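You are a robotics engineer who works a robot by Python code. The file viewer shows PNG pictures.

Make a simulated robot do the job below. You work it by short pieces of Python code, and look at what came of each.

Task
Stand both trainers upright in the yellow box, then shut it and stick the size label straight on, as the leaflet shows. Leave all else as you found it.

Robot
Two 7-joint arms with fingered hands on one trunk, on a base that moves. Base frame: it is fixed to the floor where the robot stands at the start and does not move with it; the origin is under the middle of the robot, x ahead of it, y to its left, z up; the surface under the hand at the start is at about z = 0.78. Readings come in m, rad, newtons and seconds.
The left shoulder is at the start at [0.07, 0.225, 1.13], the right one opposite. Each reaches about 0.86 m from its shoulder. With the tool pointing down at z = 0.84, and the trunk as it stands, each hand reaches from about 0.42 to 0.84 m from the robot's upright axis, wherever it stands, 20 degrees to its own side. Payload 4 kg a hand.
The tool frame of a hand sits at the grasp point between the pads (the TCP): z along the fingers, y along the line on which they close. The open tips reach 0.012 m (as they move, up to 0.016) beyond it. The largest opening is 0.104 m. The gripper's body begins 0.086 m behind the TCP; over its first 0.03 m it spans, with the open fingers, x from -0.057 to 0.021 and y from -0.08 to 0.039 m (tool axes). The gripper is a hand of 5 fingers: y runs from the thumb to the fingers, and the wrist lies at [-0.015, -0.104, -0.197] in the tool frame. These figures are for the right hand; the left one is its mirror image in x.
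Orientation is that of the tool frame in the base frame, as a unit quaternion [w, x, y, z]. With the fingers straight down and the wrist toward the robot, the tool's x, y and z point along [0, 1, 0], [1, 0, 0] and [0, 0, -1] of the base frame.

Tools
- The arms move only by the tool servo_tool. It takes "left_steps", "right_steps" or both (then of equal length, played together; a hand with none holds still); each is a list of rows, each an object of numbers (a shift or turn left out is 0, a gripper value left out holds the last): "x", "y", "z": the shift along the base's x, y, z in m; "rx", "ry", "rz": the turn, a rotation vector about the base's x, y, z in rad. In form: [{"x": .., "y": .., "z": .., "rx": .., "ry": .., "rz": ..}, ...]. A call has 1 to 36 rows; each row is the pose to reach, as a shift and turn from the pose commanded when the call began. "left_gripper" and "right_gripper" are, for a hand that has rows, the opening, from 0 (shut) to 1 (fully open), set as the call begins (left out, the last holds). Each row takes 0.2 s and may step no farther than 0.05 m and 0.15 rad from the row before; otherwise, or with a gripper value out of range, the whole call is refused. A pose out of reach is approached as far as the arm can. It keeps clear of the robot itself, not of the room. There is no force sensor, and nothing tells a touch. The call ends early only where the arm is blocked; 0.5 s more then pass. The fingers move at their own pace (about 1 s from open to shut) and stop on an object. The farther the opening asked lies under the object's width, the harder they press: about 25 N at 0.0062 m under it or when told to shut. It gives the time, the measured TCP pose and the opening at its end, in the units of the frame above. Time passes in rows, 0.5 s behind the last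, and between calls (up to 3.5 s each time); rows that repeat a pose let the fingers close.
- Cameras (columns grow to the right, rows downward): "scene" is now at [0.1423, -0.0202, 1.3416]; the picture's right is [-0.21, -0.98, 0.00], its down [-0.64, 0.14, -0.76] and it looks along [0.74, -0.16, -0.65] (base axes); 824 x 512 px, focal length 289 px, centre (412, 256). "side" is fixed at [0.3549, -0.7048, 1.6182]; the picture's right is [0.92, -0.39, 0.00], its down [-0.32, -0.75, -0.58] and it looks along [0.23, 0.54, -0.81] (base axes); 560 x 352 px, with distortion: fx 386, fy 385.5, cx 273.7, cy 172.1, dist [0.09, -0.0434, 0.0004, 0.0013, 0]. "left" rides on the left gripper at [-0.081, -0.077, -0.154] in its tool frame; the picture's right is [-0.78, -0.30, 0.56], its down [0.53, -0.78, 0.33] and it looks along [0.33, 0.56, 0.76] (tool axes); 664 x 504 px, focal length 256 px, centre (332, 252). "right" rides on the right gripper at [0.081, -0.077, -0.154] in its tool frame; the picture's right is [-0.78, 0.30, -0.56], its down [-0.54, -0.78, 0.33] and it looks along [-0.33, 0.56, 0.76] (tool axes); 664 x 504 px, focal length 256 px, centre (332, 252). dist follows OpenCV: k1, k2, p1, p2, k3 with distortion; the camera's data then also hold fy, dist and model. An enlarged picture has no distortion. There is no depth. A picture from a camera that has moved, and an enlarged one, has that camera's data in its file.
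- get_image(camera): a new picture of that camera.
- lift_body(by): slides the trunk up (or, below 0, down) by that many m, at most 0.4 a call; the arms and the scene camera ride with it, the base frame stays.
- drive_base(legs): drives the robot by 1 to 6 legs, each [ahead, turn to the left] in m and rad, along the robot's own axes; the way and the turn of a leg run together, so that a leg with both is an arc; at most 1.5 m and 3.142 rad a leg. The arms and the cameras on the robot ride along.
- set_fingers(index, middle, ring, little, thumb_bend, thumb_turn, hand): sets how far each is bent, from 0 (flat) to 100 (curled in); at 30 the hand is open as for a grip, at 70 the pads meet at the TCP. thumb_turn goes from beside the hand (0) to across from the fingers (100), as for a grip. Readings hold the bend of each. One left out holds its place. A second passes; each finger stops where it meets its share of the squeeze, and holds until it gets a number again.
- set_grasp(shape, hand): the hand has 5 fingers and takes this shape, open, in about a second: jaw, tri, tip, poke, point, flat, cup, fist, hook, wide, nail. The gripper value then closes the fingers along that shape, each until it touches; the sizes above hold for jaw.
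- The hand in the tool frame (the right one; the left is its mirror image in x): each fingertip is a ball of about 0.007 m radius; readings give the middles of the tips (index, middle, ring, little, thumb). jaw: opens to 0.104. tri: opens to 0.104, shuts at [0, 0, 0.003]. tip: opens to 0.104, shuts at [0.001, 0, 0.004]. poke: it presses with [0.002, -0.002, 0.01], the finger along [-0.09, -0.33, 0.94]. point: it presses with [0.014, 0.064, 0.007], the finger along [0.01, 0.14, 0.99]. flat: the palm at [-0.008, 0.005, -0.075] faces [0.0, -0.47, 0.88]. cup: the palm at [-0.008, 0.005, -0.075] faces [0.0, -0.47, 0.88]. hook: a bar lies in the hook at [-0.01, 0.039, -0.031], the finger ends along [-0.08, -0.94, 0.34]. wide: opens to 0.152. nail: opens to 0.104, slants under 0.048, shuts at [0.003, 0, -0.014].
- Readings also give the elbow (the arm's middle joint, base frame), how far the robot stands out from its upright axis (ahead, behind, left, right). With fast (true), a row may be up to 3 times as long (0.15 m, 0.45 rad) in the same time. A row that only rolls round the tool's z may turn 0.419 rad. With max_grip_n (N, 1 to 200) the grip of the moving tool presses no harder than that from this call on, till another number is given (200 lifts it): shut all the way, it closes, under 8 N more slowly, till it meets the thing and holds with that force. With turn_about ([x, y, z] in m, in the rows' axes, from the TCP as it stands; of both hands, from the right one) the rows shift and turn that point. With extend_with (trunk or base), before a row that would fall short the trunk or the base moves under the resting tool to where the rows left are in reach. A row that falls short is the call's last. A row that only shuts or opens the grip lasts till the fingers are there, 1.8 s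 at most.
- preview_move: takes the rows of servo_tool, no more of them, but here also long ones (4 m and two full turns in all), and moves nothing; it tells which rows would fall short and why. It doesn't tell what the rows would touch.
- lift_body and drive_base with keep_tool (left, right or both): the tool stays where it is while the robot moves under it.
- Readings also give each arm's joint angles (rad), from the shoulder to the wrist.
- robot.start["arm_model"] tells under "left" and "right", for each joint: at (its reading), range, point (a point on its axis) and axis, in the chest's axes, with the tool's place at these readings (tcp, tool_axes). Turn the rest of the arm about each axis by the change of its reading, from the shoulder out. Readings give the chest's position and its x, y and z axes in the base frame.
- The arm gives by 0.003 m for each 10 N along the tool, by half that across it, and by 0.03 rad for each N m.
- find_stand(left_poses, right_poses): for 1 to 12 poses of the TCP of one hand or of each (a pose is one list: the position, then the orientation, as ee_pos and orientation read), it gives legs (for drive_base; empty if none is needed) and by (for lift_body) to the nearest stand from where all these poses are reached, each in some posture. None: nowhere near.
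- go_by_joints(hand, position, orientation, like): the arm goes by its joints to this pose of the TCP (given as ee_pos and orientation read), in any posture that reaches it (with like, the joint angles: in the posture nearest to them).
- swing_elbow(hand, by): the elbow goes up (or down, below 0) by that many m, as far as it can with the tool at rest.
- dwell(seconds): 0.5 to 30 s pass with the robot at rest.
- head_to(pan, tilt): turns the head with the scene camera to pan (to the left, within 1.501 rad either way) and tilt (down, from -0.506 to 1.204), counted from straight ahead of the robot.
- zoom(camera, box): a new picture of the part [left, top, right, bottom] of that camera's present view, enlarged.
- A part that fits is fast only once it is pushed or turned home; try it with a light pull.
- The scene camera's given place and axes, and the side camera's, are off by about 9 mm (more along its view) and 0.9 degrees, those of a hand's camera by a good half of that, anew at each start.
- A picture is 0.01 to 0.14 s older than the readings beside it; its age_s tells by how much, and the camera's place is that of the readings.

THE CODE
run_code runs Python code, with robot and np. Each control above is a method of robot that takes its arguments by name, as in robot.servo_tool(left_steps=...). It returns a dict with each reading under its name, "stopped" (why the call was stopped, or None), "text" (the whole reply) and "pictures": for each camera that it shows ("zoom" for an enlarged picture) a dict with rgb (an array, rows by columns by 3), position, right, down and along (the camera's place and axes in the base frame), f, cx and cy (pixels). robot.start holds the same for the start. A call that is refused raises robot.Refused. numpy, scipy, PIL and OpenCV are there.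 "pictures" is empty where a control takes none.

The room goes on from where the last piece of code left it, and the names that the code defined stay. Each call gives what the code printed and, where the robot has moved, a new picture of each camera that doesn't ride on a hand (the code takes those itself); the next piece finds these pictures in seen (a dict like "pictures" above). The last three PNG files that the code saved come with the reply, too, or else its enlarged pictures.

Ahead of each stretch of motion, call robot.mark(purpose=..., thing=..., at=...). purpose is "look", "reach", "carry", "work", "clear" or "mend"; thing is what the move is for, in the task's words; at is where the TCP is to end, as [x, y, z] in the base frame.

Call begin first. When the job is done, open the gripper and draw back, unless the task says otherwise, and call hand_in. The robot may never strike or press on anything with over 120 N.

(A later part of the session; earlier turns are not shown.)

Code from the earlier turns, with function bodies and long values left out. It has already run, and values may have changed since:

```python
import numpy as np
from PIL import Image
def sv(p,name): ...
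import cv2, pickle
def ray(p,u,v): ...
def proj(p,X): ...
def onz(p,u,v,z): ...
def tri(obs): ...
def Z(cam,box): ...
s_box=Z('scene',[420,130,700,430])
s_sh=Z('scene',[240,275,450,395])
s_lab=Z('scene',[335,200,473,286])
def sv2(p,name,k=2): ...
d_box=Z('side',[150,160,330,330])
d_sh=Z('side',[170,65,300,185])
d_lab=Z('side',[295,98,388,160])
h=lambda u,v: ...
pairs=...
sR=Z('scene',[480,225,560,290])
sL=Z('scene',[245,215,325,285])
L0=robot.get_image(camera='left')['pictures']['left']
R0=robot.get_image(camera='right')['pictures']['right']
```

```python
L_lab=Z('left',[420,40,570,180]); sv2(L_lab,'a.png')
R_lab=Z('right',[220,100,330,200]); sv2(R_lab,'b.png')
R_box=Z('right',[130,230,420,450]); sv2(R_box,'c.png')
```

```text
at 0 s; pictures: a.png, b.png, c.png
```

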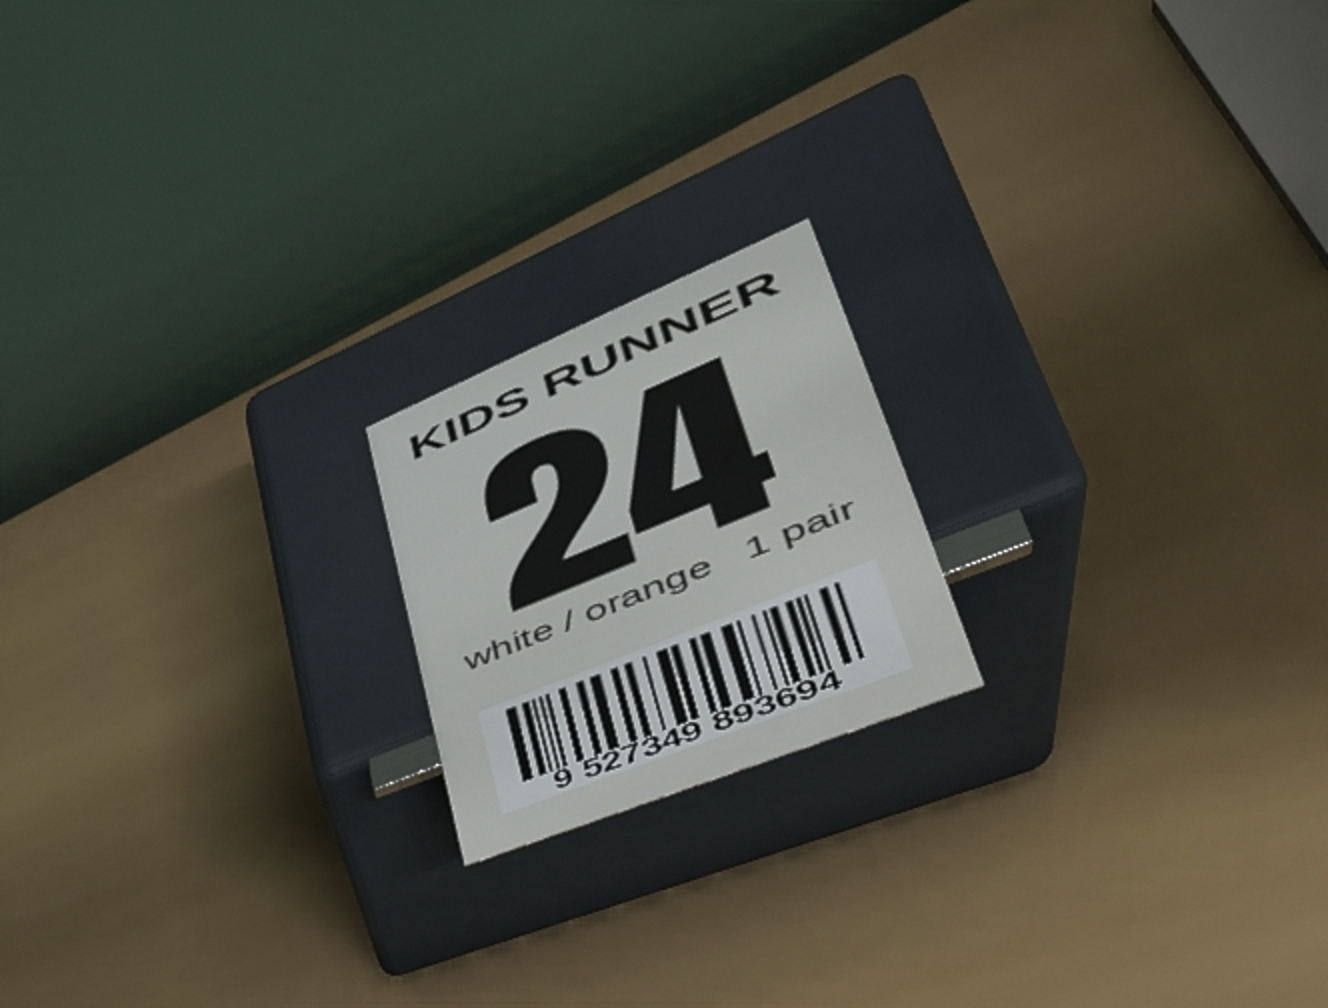

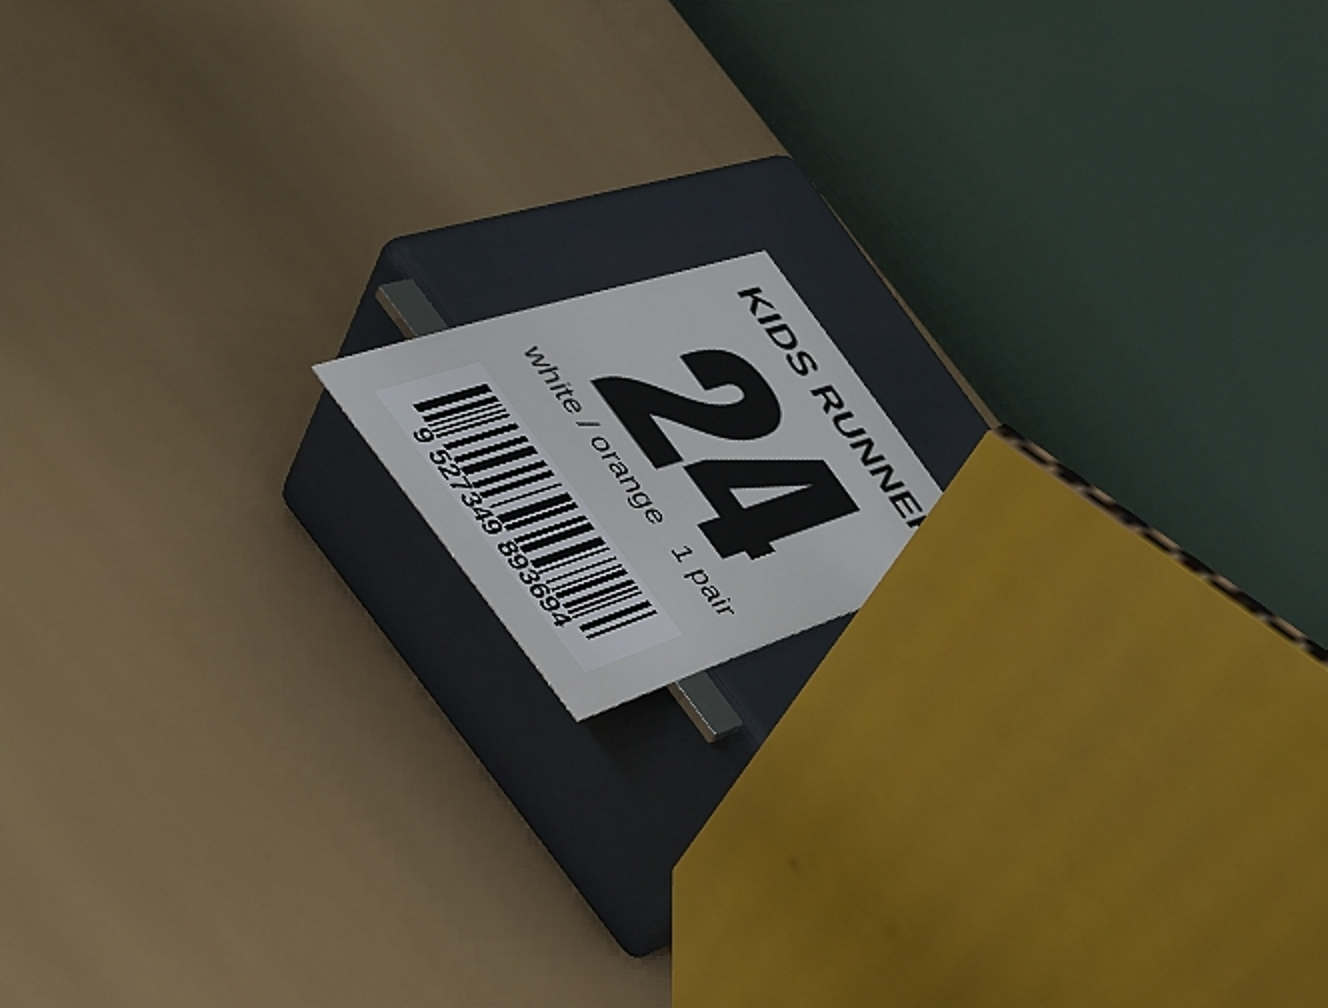

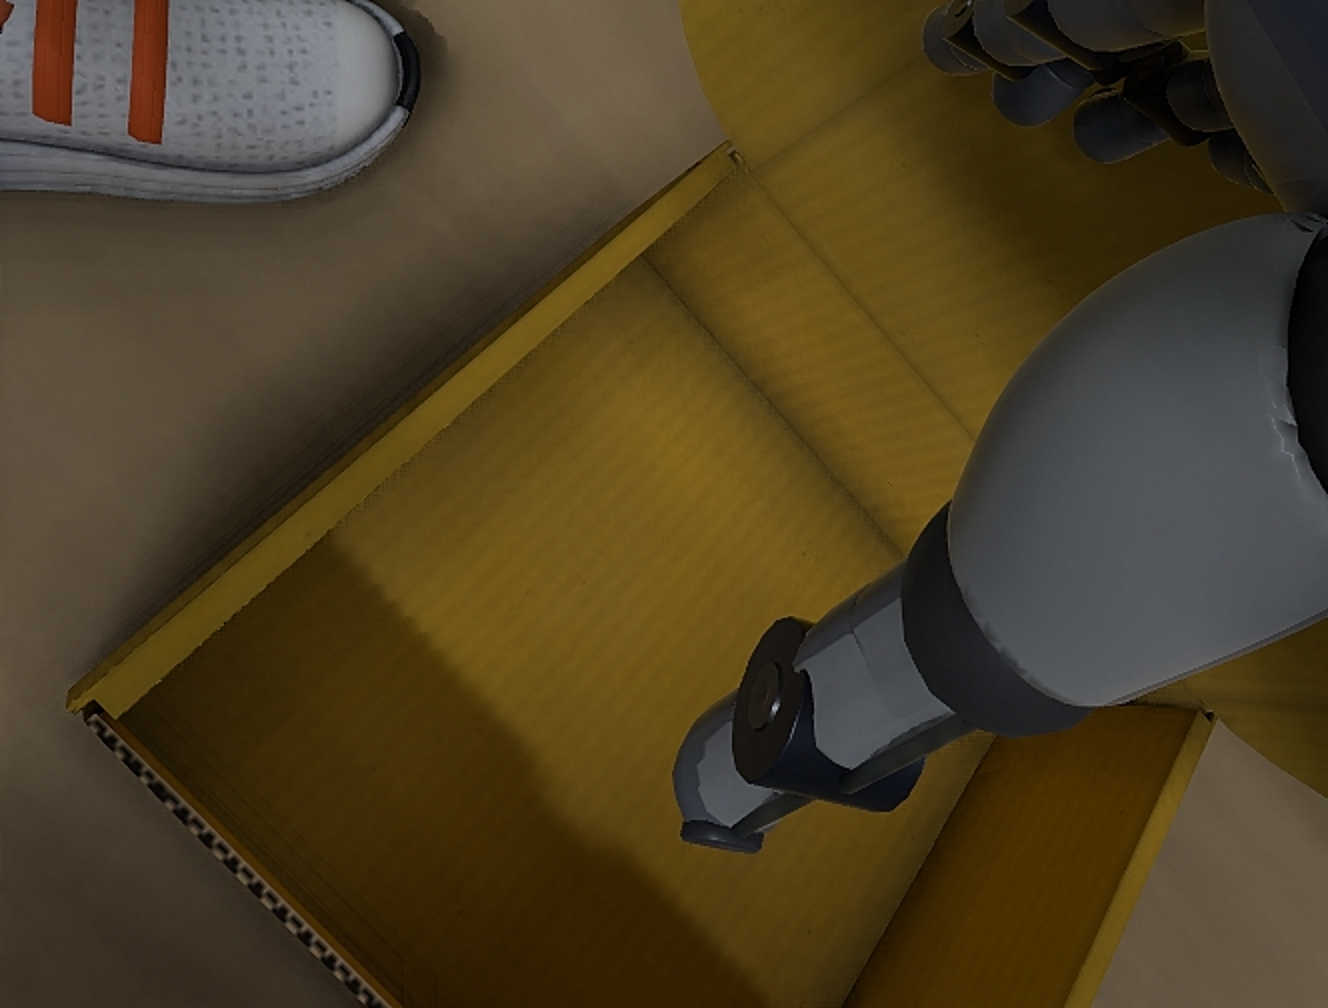

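```python
def sheet(ps,name,cols=2,w=824):
    ims=[Image.fromarray(p['rgb']) for p in ps]
    cw=max(i.width for i in ims); ch=max(i.height for i in ims)
    S=Image.new('RGB',(cw*cols,ch*((len(ims)+cols-1)//cols)))
    for i,im in enumerate(ims): S.paste(im,((i%cols)*cw,(i//cols)*ch))
    S.save(name); print(name,cw,ch)
def around(cam,u,v,wd):
    Wd,Ht={'scene':(824,512),'side':(560,352),'left':(664,504),'right':(664,504)}[cam]
    hh=wd*Ht/Wd
    l=min(max(u-wd/2,0),Wd-wd);t=min(max(v-hh/2,0),Ht-hh)
    return Z(cam,[int(l),int(t),int(l+wd),int(t+hh)])
sc=[around('scene',470,378,90),around('scene',630,395,90),around('scene',470,280,90),around('scene',597,288,90)]
sheet(sc,'a.png')
sd=[around('side',188,182,60),around('side',180,300,60),around('side',280,178,60),around('side',288,300,60),around('side',193,140,60),around('side',218,38,60)]
sheet(sd,'b.png')
```

```text
a.png 824 512
b.png 560 350
at 0 s; pictures: a.png, b.png
```

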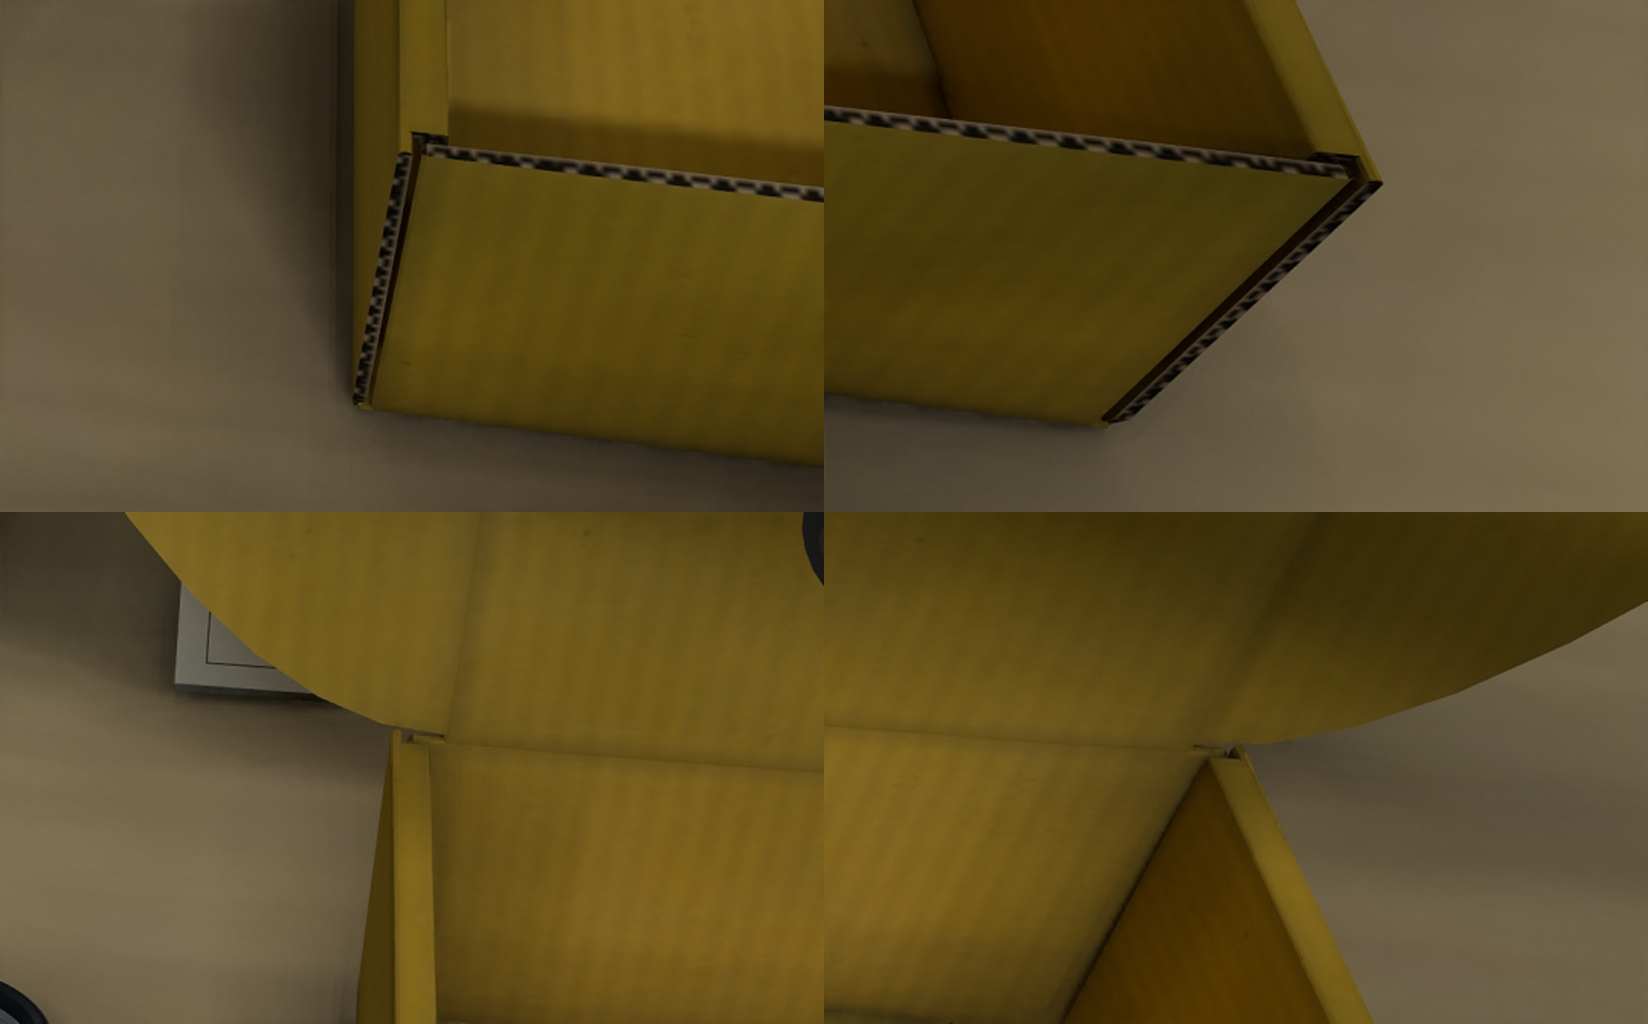

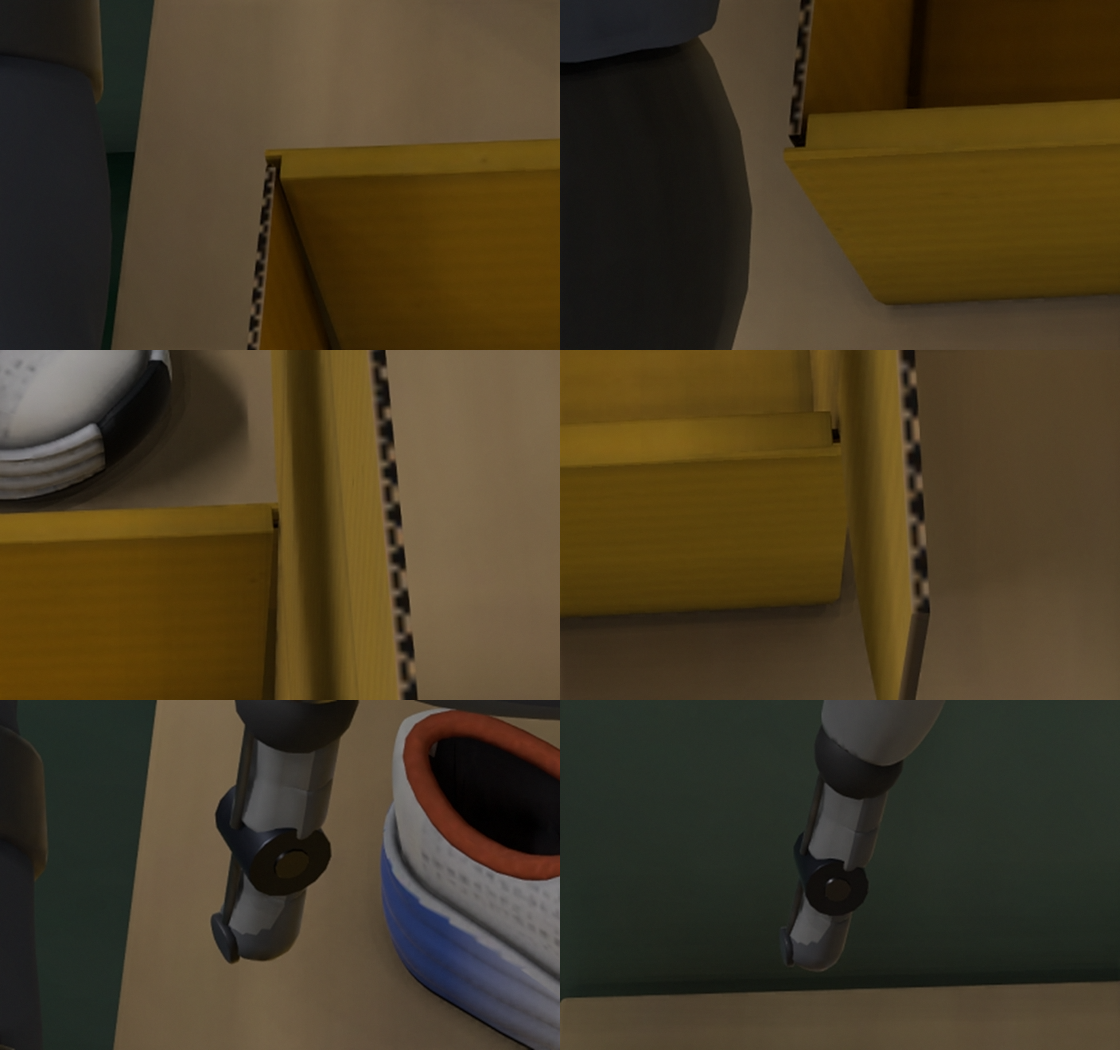

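```python
from scipy.spatial.transform import Rotation as Rot
from scipy.optimize import least_squares
def q2R(q): return Rot.from_quat([q[1],q[2],q[3],q[0]]).as_matrix()
def R2q(R):
    q=Rot.from_matrix(R).as_quat(); return [float(q[3]),float(q[0]),float(q[1]),float(q[2])]
st=robot.start
def tipw(r,hand,i): return np.array(r[hand+'_ee_pos'])+q2R(r[hand+'_orientation'])@np.array(r[hand+'_fingertips'][i])
CAMS=['scene','side','left','right']
CAL={c:np.zeros(6) for c in CAMS}
def cor(p,c,cal=None):
    x=CAL[c] if cal is None else cal
    M=np.stack([p['right'],p['down'],p['along']],1)
    M2=M@Rot.from_rotvec(x[3:]).as_matrix()
    q=dict(p); q['position']=np.array(p['position'])+M@x[:3]; q['right'],q['down'],q['along']=M2[:,0],M2[:,1],M2[:,2]
    return q
OBS={
'FLi':[('scene',sc[0],447,134),('side',sd[0],283,179),('right',R_box,*h(116,718))],
'FLo':[('scene',sc[0],401,153),('side',sd[0],267,150)],
'FRo':[('scene',sc[1],559,182),('side',sd[1],225,150)],
'FRi':[('scene',sc[1],491,153),('side',sd[1],248,114)],
'BLi':[('scene',sc[2],429,230),('side',sd[2],272,180),('right',R_box,*h(743,166))],
'BRi':[('scene',sc[3],386,245),('side',sd[3],270,61),('right',R_box,*h(1196,712))],
'BRo':[('scene',sc[3],419,234),('side',sd[3],280,95),('right',R_box,*h(1217,715))],
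'FRB':[('scene',sc[1],289,427),('side',sd[1],320,302)],
'thR':[('scene',sR,428,348),('side',sd[4],267,230),('right',R_box,*h(722,775))],
'thL':[('scene',sL,429,380),('side',sd[5],258,245),('left',L0,*h(738,765))],
'lTL':[('scene',s_lab,342,148),('side',d_lab,*h(742,169)),('left',L_lab,*h(366,428)),('right',R_lab,*h(766,251))],
'lTR':[('scene',s_lab,492,161),('side',d_lab,*h(781,408)),('left',L_lab,*h(809,218))],
'lBR':[('scene',s_lab,447,311),('side',d_lab,*h(285,408)),('left',L_lab,*h(984,685)),('right',R_lab,*h(578,721))],
'lBL':[('scene',s_lab,280,293),('side',d_lab,*h(268,168)),('left',L_lab,*h(465,865)),('right',R_lab,*h(313,366))],
'flapLtop':[('scene',s_lab,582,47),('side',d_sh,*h(839,143)),('right',R_lab,*h(990,430))],
'flapLlow':[('scene',s_lab,578,246),('right',R_lab,*h(673,868))],
'collar2':[('scene',s_sh,587,210),('side',d_sh,*h(531,412)),('left',L0,*h(1249,682)),('right',R0,*h(263,461))],
'str2a':[('scene',s_sh,679,242),('side',d_sh,*h(561,541)),('right',R_box,*h(162,142))],
'str2b':[('scene',s_sh,644,258),('side',d_sh,*h(523,504)),('right',R_box,*h(71,125))],
'toe1':[('scene',s_sh,313,106),('side',d_sh,*h(706,168)),('left',L0,*h(805,583)),('right',R0,*h(196,221))],
}
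def bundle(OBS,extra,verbose=True):
    names=list(OBS)
    X0=np.array([tri([(p,u,v) for c,p,u,v in OBS[n]])[0] for n in names])
    sp={'scene':(.006,.010),'side':(.006,.010),'left':(.0035,.006),'right':(.0035,.006)}
    def f(x):
        cal={c:x[6*i:6*i+6] for i,c in enumerate(CAMS)}
        P=dict(zip(names,x[24:].reshape(-1,3)));r=[]
        for c in CAMS: r+=list(cal[c][:3]/sp[c][0])+list(cal[c][3:]/sp[c][1])
        for n in names:
            for c,p,u,v in OBS[n]:
                q=cor(p,c,cal[c]); d=P[n]-q['position']; z=d@q['along']
                e=(proj(q,P[n])[0]-[u,v])/p['f']*z
                r+=list(e/(0.0004+1.0*z/p['f']))
        r+=extra(P)
        return np.array(r)
    s=least_squares(f,np.r_[np.zeros(24),X0.ravel()],loss='soft_l1')
    cal={c:s.x[6*i:6*i+6] for i,c in enumerate(CAMS)};P=dict(zip(names,s.x[24:].reshape(-1,3)))
    if verbose:
        print(s.cost,cal)
        for n in names: print(n,P[n],np.round(np.array(tri([(cor(p,c,cal[c]),u,v) for c,p,u,v in OBS[n]])[1])*1000,1))
    return cal,P
def extra(P):
    r=list((P['thR']-tipw(st,'right',4))/.0012)+list((P['thL']-tipw(st,'left',4))/.0012)
    zs=np.array([P[k][2] for k in('FLi','FRi','BLi','BRi')]); r+=list((zs-zs.mean())/.0005)
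    zs=np.array([P[k][2] for k in('lTL','lTR','lBR','lBL')]); r+=list((zs-zs.mean())/.0005)
    return r
CAL,P=bundle(OBS,extra)
print(tipw(st,'right',4),tipw(st,'left',4))
```

```text
35.731894932587956 {'scene': array([ 0.0012, -0.0036,  0.0069,  0.0046, -0.0141,  0.0185]), 'side': array([ 0.0027, -0.0072,  0.0007, -0.0049, -0.0019, -0.0005]), 'left': array([-0.0041,  0.0006, -0.004 ,  0.0011,  0.0072,  0.0198]), 'right': array([ 0.0083, -0.0021,  0.0074,  0.0007, -0.0061, -0.0003])}
FLi [ 0.3732 -0.1675  0.886 ] [0.3 0.1 0.1]
FLo [ 0.3719 -0.1579  0.8853] [0. 0.]
FRo [ 0.278  -0.4114  0.8876] [0.4 0.4]
FRi [ 0.2847 -0.4054  0.8863] [0.1 0.1]
BLi [ 0.5688 -0.24    0.8864] [0.9 0.6 1.2]
BRi [ 0.4807 -0.4782  0.8864] [0.4 0.3 0.6]
BRo [ 0.4803 -0.4859  0.8886] [0.1 1.2 1.1]
FRB [ 0.2782 -0.4119  0.7834] [0.3 0.3]
thR [ 0.3976 -0.2236  1.0688] [0.2 0.3 0.5]
thL [0.5479 0.1136 1.0119] [1.  0.2 0.9]
lTL [ 0.8588 -0.1068  0.8546] [0.1 0.4 0.1 0.5]
lTR [ 0.8287 -0.1766  0.8548] [0.2 0.1 0.2]
lBR [ 0.7233 -0.131   0.8545] [0.6 0.3 0.4 0.1]
lBL [ 0.7537 -0.0611  0.8545] [0.5 0.3 0.2 0.1]
flapLtop [ 0.6106 -0.156   1.0506] [5.4 9.7 4.4]
flapLlow [ 0.6041 -0.1557  0.975 ] [0.3 0.3]
collar2 [ 0.5134 -0.0443  0.8513] [0.4 0.7 0.2 0.9]
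str2a [ 0.5086 -0.0913  0.8149] [0.4 0.2 0.5]
str2b [ 0.4987 -0.0703  0.8215] [0.6 0.4 0.7]
toe1 [0.6584 0.1079 0.8135] [0.4 0.4 0.6 1. ]
[ 0.3982 -0.2235  1.0695] [0.5481 0.1134 1.0117]
at 0 s; pictures: none, as the robot has not moved
```

```python
OBS['flapLtop'][1]=('side',d_sh,*h(815,181))
CAL,P=bundle(OBS,extra)
ew=(P['FRi']-P['FLi']+P['BRi']-P['BLi'])/2; ed=(P['BLi']-P['FLi']+P['BRi']-P['FRi'])/2
print(np.linalg.norm(ew),np.linalg.norm(ed),np.degrees(np.arctan2(ed[1],ed[0])),np.degrees(np.arctan2(ew[1],ew[0])))
print('label',np.linalg.norm(P['lTL']-P['lBL']),np.linalg.norm(P['lTL']-P['lTR']),np.degrees(np.arctan2(*(P['lTL']-P['lBL']+P['lTR']-P['lBR'])[[1,0]])))
s_lid=Z('scene',[420,120,700,294]); sv2(s_lid,'a.png')
R_lid=Z('right',[260,110,560,340]); sv2(R_lid,'b.png')
d_lid=Z('side',[200,80,400,330]); sv2(d_lid,'c.png',3)
```

```text
21.73905999831701 {'scene': array([ 0.0015, -0.0037,  0.007 ,  0.0041, -0.0144,  0.0189]), 'side': array([ 0.0031, -0.0083, -0.0003, -0.0062, -0.0021, -0.0005]), 'left': array([-0.004 ,  0.0006, -0.0037,  0.001 ,  0.0073,  0.0193]), 'right': array([ 0.0071, -0.0016,  0.0077,  0.0019, -0.0038, -0.0008])}
FLi [ 0.3733 -0.1676  0.8857] [0.2 0.1 0. ]
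FLo [ 0.3719 -0.158   0.8852] [0. 0.]
FRo [ 0.2779 -0.4116  0.8873] [0.4 0.4]
FRi [ 0.2847 -0.4056  0.8859] [0.2 0.2]
BLi [ 0.5689 -0.2401  0.886 ] [0.7 0.5 1. ]
BRi [ 0.4809 -0.4785  0.886 ] [0.3 0.3 0.6]
BRo [ 0.4805 -0.4861  0.8881] [0.1 1.1 1.2]
FRB [ 0.2781 -0.4122  0.7829] [0.4 0.4]
thR [ 0.3975 -0.2234  1.0688] [0.4 0.6 0.8]
thL [0.548  0.1135 1.0118] [1.  0.2 0.9]
lTL [ 0.8592 -0.1068  0.8541] [0.2 0.4 0.1 0.4]
lTR [ 0.8291 -0.1767  0.8542] [0.1 0.1 0.2]
lBR [ 0.7236 -0.131   0.854 ] [0.6 0.3 0.4 0. ]
lBL [ 0.754  -0.0611  0.854 ] [0.5 0.4 0.2 0.1]
flapLtop [ 0.603  -0.1552  1.0552] [0.3 0.1 0.4]
flapLlow [ 0.6026 -0.1554  0.9759] [0.3 0.3]
collar2 [ 0.5135 -0.0443  0.8509] [0.4 0.8 0.1 1.1]
str2a [ 0.5087 -0.0914  0.8146] [0.4 0.2 0.5]
str2b [ 0.4988 -0.0704  0.8212] [0.6 0.5 0.7]
toe1 [0.6586 0.1079 0.813 ] [0.1 0.4 0.5 0.8]
0.25403622508735096 0.20900114952567167 -20.361462897402003 -110.34697704330206
label 0.11471060384603252 0.07613607201131202 -23.453712703172453
at 0 s; pictures: a.png, b.png, c.png
```

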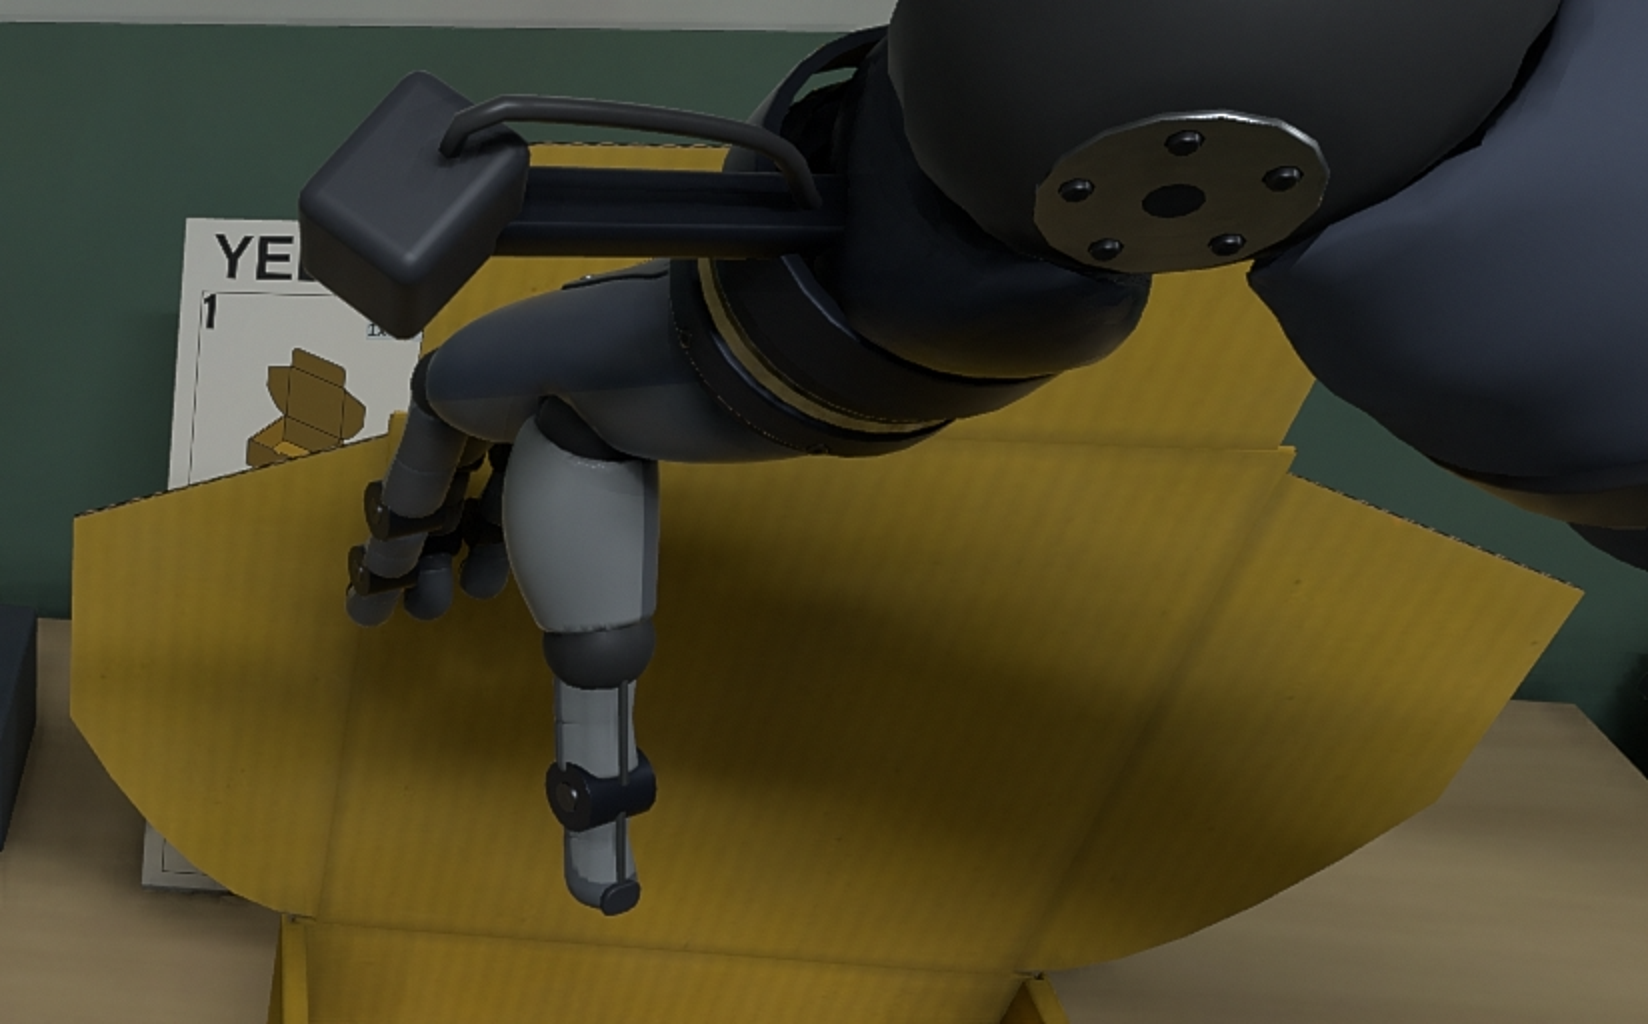

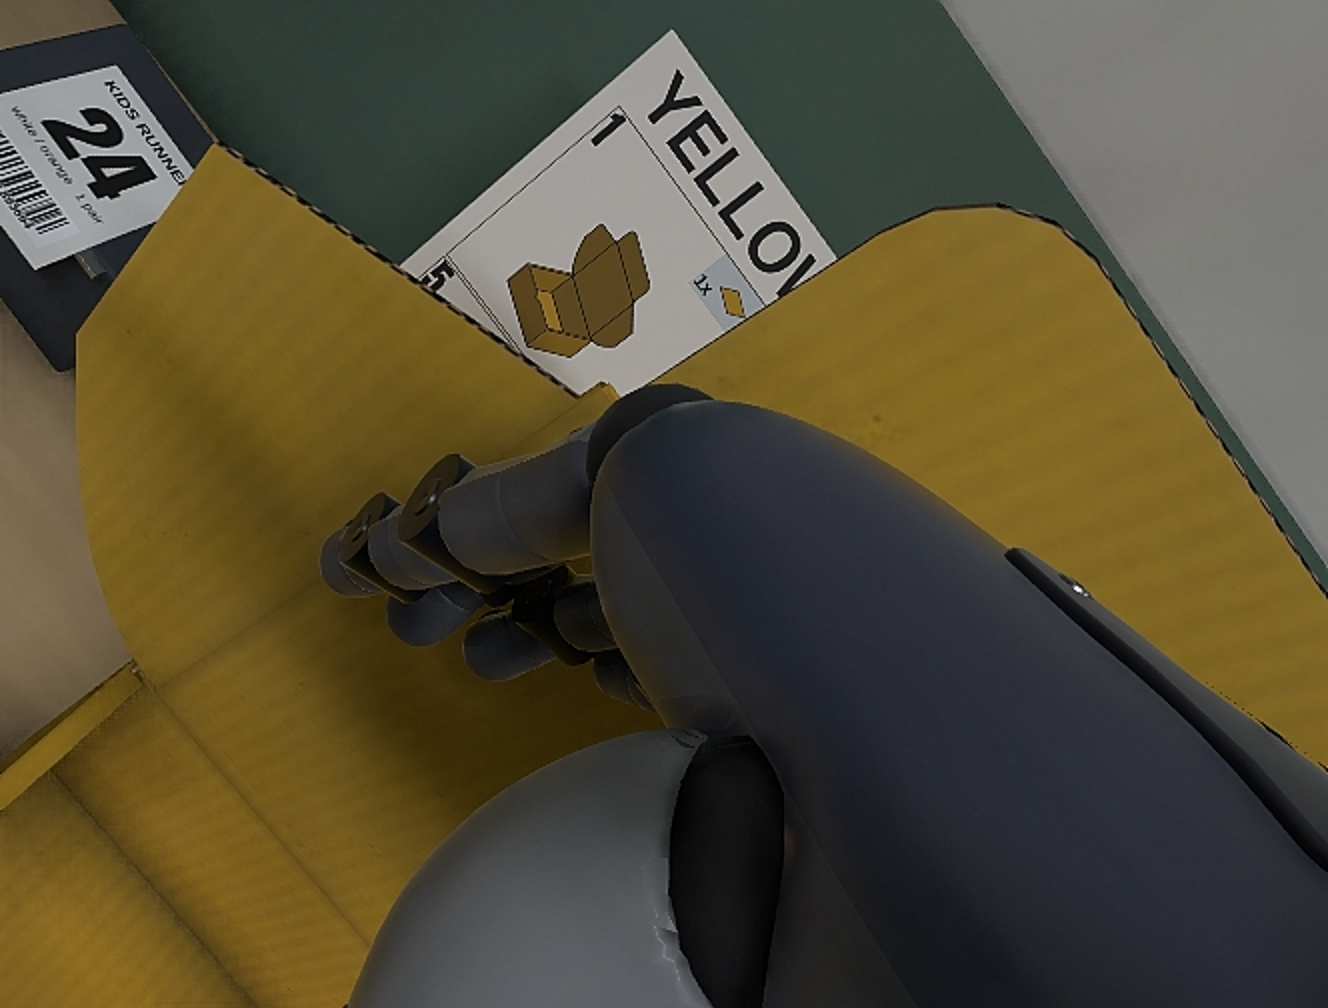

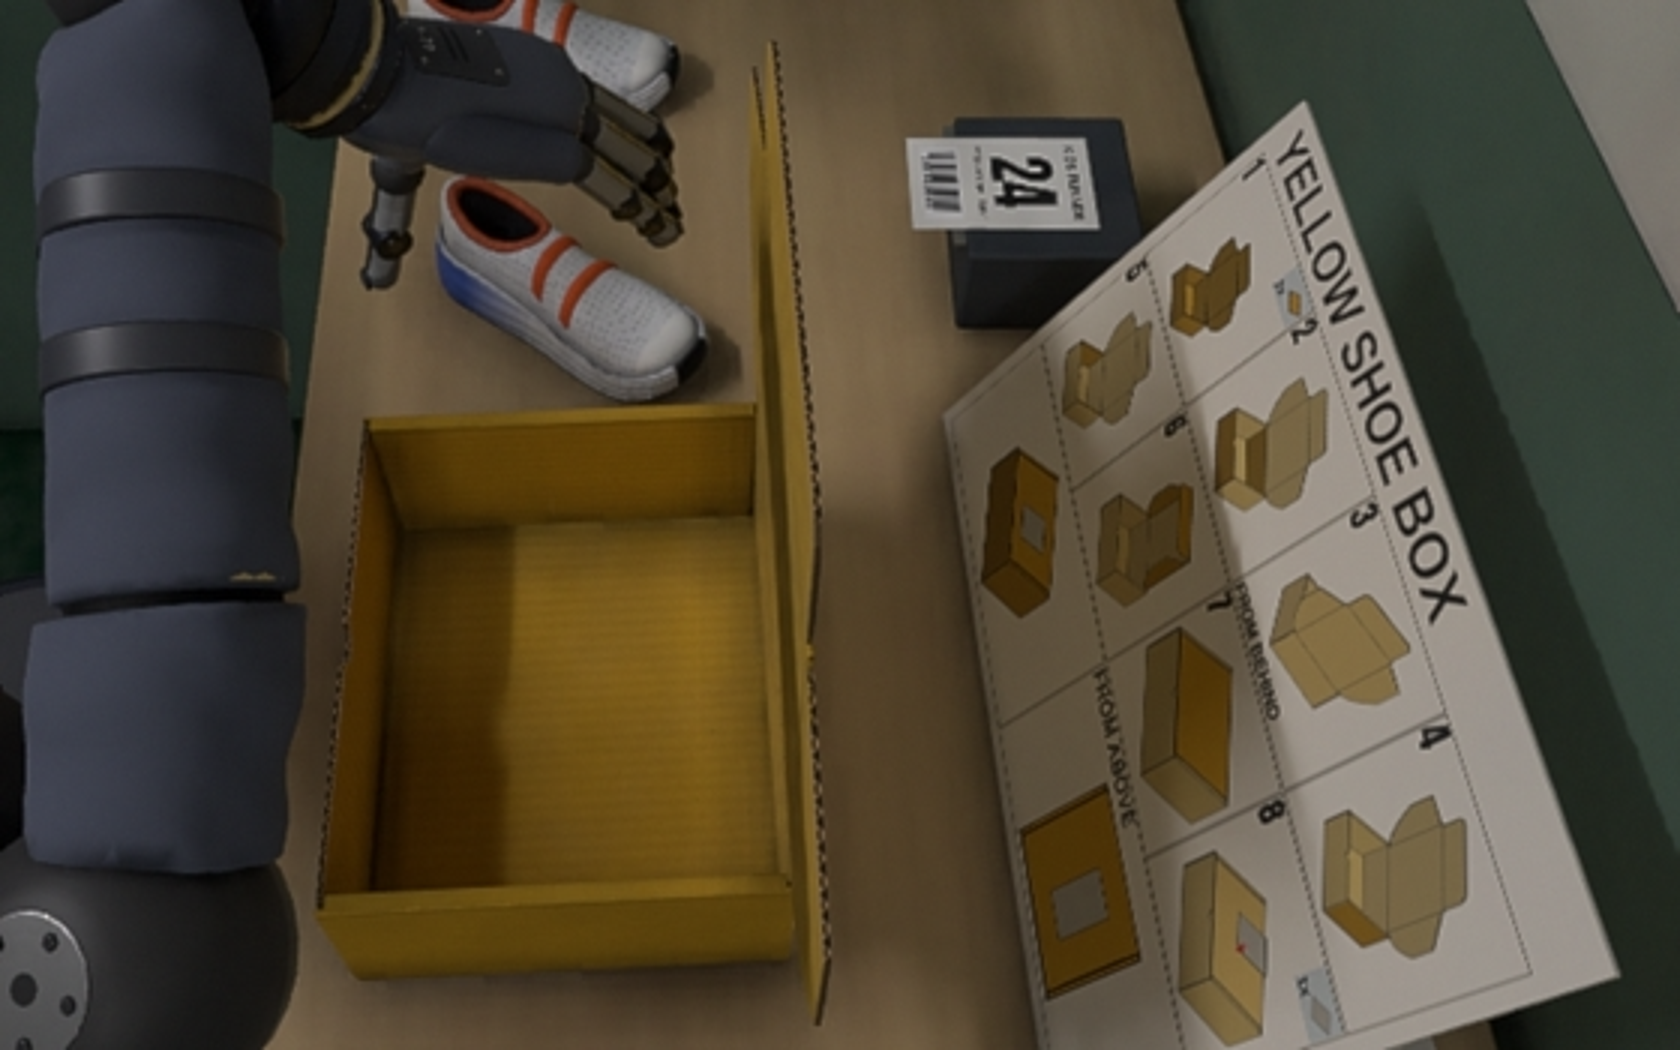

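```python
def Rz(a): return Rot.from_rotvec([0,0,a]).as_matrix()
def Rx(a): return Rot.from_rotvec([a,0,0]).as_matrix()
def Ry(a): return Rot.from_rotvec([0,a,0]).as_matrix()
rad=np.radians
yawB=rad(-20.36); RB=Rz(yawB); OB=(P['FLi']+P['FRi']+P['BLi']+P['BRi'])/4; OB[2]=0
toB=lambda X:(np.array(X)-OB)@RB
fromB=lambda x:OB+np.array(x)@RB.T
print(OB)
for k in P: print(k,toB(P[k]))
def T(*obs):
    X,e=tri([(cor(p,c),u,v) for c,p,u,v in obs]); return X,np.round(np.array(e)*1000,1)
h3=lambda u,v:((u+.5)/3-.5,(v+.5)/3-.5)
def onplane(c,p,u,v,X0,n):
    q=cor(p,c);d=ray(q,u,v);o=q['position'];return o+d*((X0-o)@n)/(d@n)
for n,o in {'lidLtop':[('scene',s_lid,*h(392,412)),('right',R_lid,*h(603,385))],
 'lidRtop':[('scene',s_lid,*h(1295,448)),('side',d_lid,*h3(806,655))],
 'flapRtop':[('scene',s_lid,*h(1583,593)),('side',d_lid,*h3(824,962))],
 'flapRlow':[('scene',s_lid,*h(1437,801)),('side',d_lid,*h3(817,1023))],
 'leafTL':[('scene',s_lid,*h(187,218)),('side',d_lid,*h3(1305,101)),('right',R_lid,*h(672,30))],
 'leafBL':[('scene',s_lid,*h(143,885)),('side',d_lid,*h3(944,418))],
 }.items():
    X,e=T(*o);print(n,X,toB(X),e)
for n,(c,p,u,v) in {'tuckTop':('right',R_lid,*h(1200,420)),'tuckTop2':('right',R_lid,*h(1100,270)),'tuckTop3':('scene',s_lid,*h(600,145)),'tuckside':('right',R_lid,*h(800,285)),'cr1':('scene',s_lid,*h(317,917)),'cr2':('scene',s_lid,*h(1010,972)),'fl1':('scene',s_lid,*h(150,830)),'fl2':('scene',s_lid,*h(220,887)),'fl3':('scene',s_lid,*h(280,912))}.items():
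    print(n,toB(onplane(c,p,u,v,fromB([0.109,0,0]),RB[:,0])))
S0=cor(robot.get_image(camera='scene')['pictures']['scene'],'scene')
for n,(u,v) in {'tFL':(157,388),'tFR':(790,477),'tBL':(299,218),'tBR':(690,240)}.items():
    X=onz(S0,u,v,0.782);print(n,X,toB(X))
def topview(q,z,x0,x1,y0,y1,s=3000,frame=None):
    xs=x1-np.arange(int((x1-x0)*s))/s; ys=y1-np.arange(int((y1-y0)*s))/s
    X,Y=np.meshgrid(xs,ys,indexing='ij');G=np.stack([X,Y,np.full_like(X,z)],-1).reshape(-1,3)
    if frame is not None: G=frame(G)
    uv=proj(q,G).reshape(len(xs),len(ys),2).astype('f4')
    im=cv2.remap(q['rgb'],uv[...,0],uv[...,1],cv2.INTER_CUBIC).copy()
    im=np.clip(im*1.4,0,255).astype('u1')
    for x in np.arange(np.ceil(x0/.02)*.02,x1,.02):
        r_=int(round((x1-x)*s));cv2.line(im,(0,r_),(im.shape[1],r_),(0,255,255),1);cv2.putText(im,'%.2f'%x,(2,r_-2),0,.45,(255,255,255),1)
    for y in np.arange(np.ceil(y0/.02)*.02,y1,.02):
        c_=int(round((y1-y)*s));cv2.line(im,(c_,0),(c_,im.shape[0]),(0,255,255),1);cv2.putText(im,'%.2f'%y,(c_+2,12),0,.45,(255,255,255),1)
    return im
L_sh=Z('left',[330,200,664,460])
Image.fromarray(topview(cor(L0,'left'),0.81,0.42,0.70,-0.18,0.28)).save('a.png')
Image.fromarray(topview(cor(R0,'right'),0.81,0.42,0.70,-0.18,0.28)).save('b.png')
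Image.fromarray(topview(cor(s_sh,'scene'),0.81,0.42,0.70,-0.18,0.28)).save('c.png')
```

```text
[ 0.427 -0.323  0.   ]
FLi [-0.1044  0.127   0.8857]
FLo [-0.109   0.1356  0.8852]
FRo [-0.1089 -0.1349  0.8873]
FRi [-0.1046 -0.127   0.8859]
BLi [0.1043 0.127  0.886 ]
BRi [ 0.1047 -0.127   0.886 ]
BRo [ 0.107  -0.1343  0.8881]
FRB [-0.1085 -0.1354  0.7829]
thR [-0.0623  0.083   1.0688]
thL [-0.0383  0.4513  1.0118]
lTL [0.3301 0.3531 0.8541]
lTR [0.3262 0.277  0.8542]
lBR [0.2113 0.2832 0.854 ]
lBL [0.2155 0.3593 0.854 ]
flapLtop [0.1067 0.2185 1.0552]
flapLlow [0.1064 0.2182 0.9759]
collar2 [-0.0158  0.2913  0.8509]
str2a [-0.0039  0.2455  0.8146]
str2b [-0.0205  0.2617  0.8212]
toe1 [0.0673 0.4846 0.813 ]
lidLtop [ 0.5745 -0.245   1.0942] [0.1112 0.1244 1.0942] [0. 0.]
lidRtop [ 0.4845 -0.4734  1.098 ] [ 0.1063 -0.1211  1.098 ] [0.1 0.1]
flapRtop [ 0.4518 -0.5625  1.0565] [ 0.1066 -0.2159  1.0565] [0.5 0.5]
flapRlow [ 0.4521 -0.5631  0.9777] [ 0.1071 -0.2164  0.9777] [1. 1.]
leafTL [ 0.8481 -0.2744  1.0453] [0.3779 0.1921 1.0453] [0.3 0.5 0.6]
leafBL [ 0.7053 -0.2239  0.7833] [0.2265 0.1898 0.7833] [0.4 0.4]
tuckTop [0.109  0.0673 1.1762]
tuckTop2 [0.109  0.0966 1.1764]
tuckTop3 [0.109  0.0821 1.1753]
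tuckside [0.109  0.12   1.1389]
cr1 [0.109  0.1228 0.8849]
cr2 [ 0.109  -0.1235  0.885 ]
fl1 [0.109  0.1877 0.9224]
fl2 [0.109  0.1601 0.8965]
fl3 [0.109  0.1367 0.886 ]
tFL [0.5183 0.4261 0.782 ] [-0.1749  0.7341  0.782 ]
tFR [ 0.1415 -0.6004  0.782 ] [-0.1711 -0.3594  0.782 ]
tBL [1.0902 0.1975 0.782 ] [0.4408 0.7187 0.782 ]
tBR [ 0.6574 -0.9928  0.782 ] [ 0.4491 -0.5479  0.782 ]
at 0 s; pictures: a.png, b.png, c.png
```

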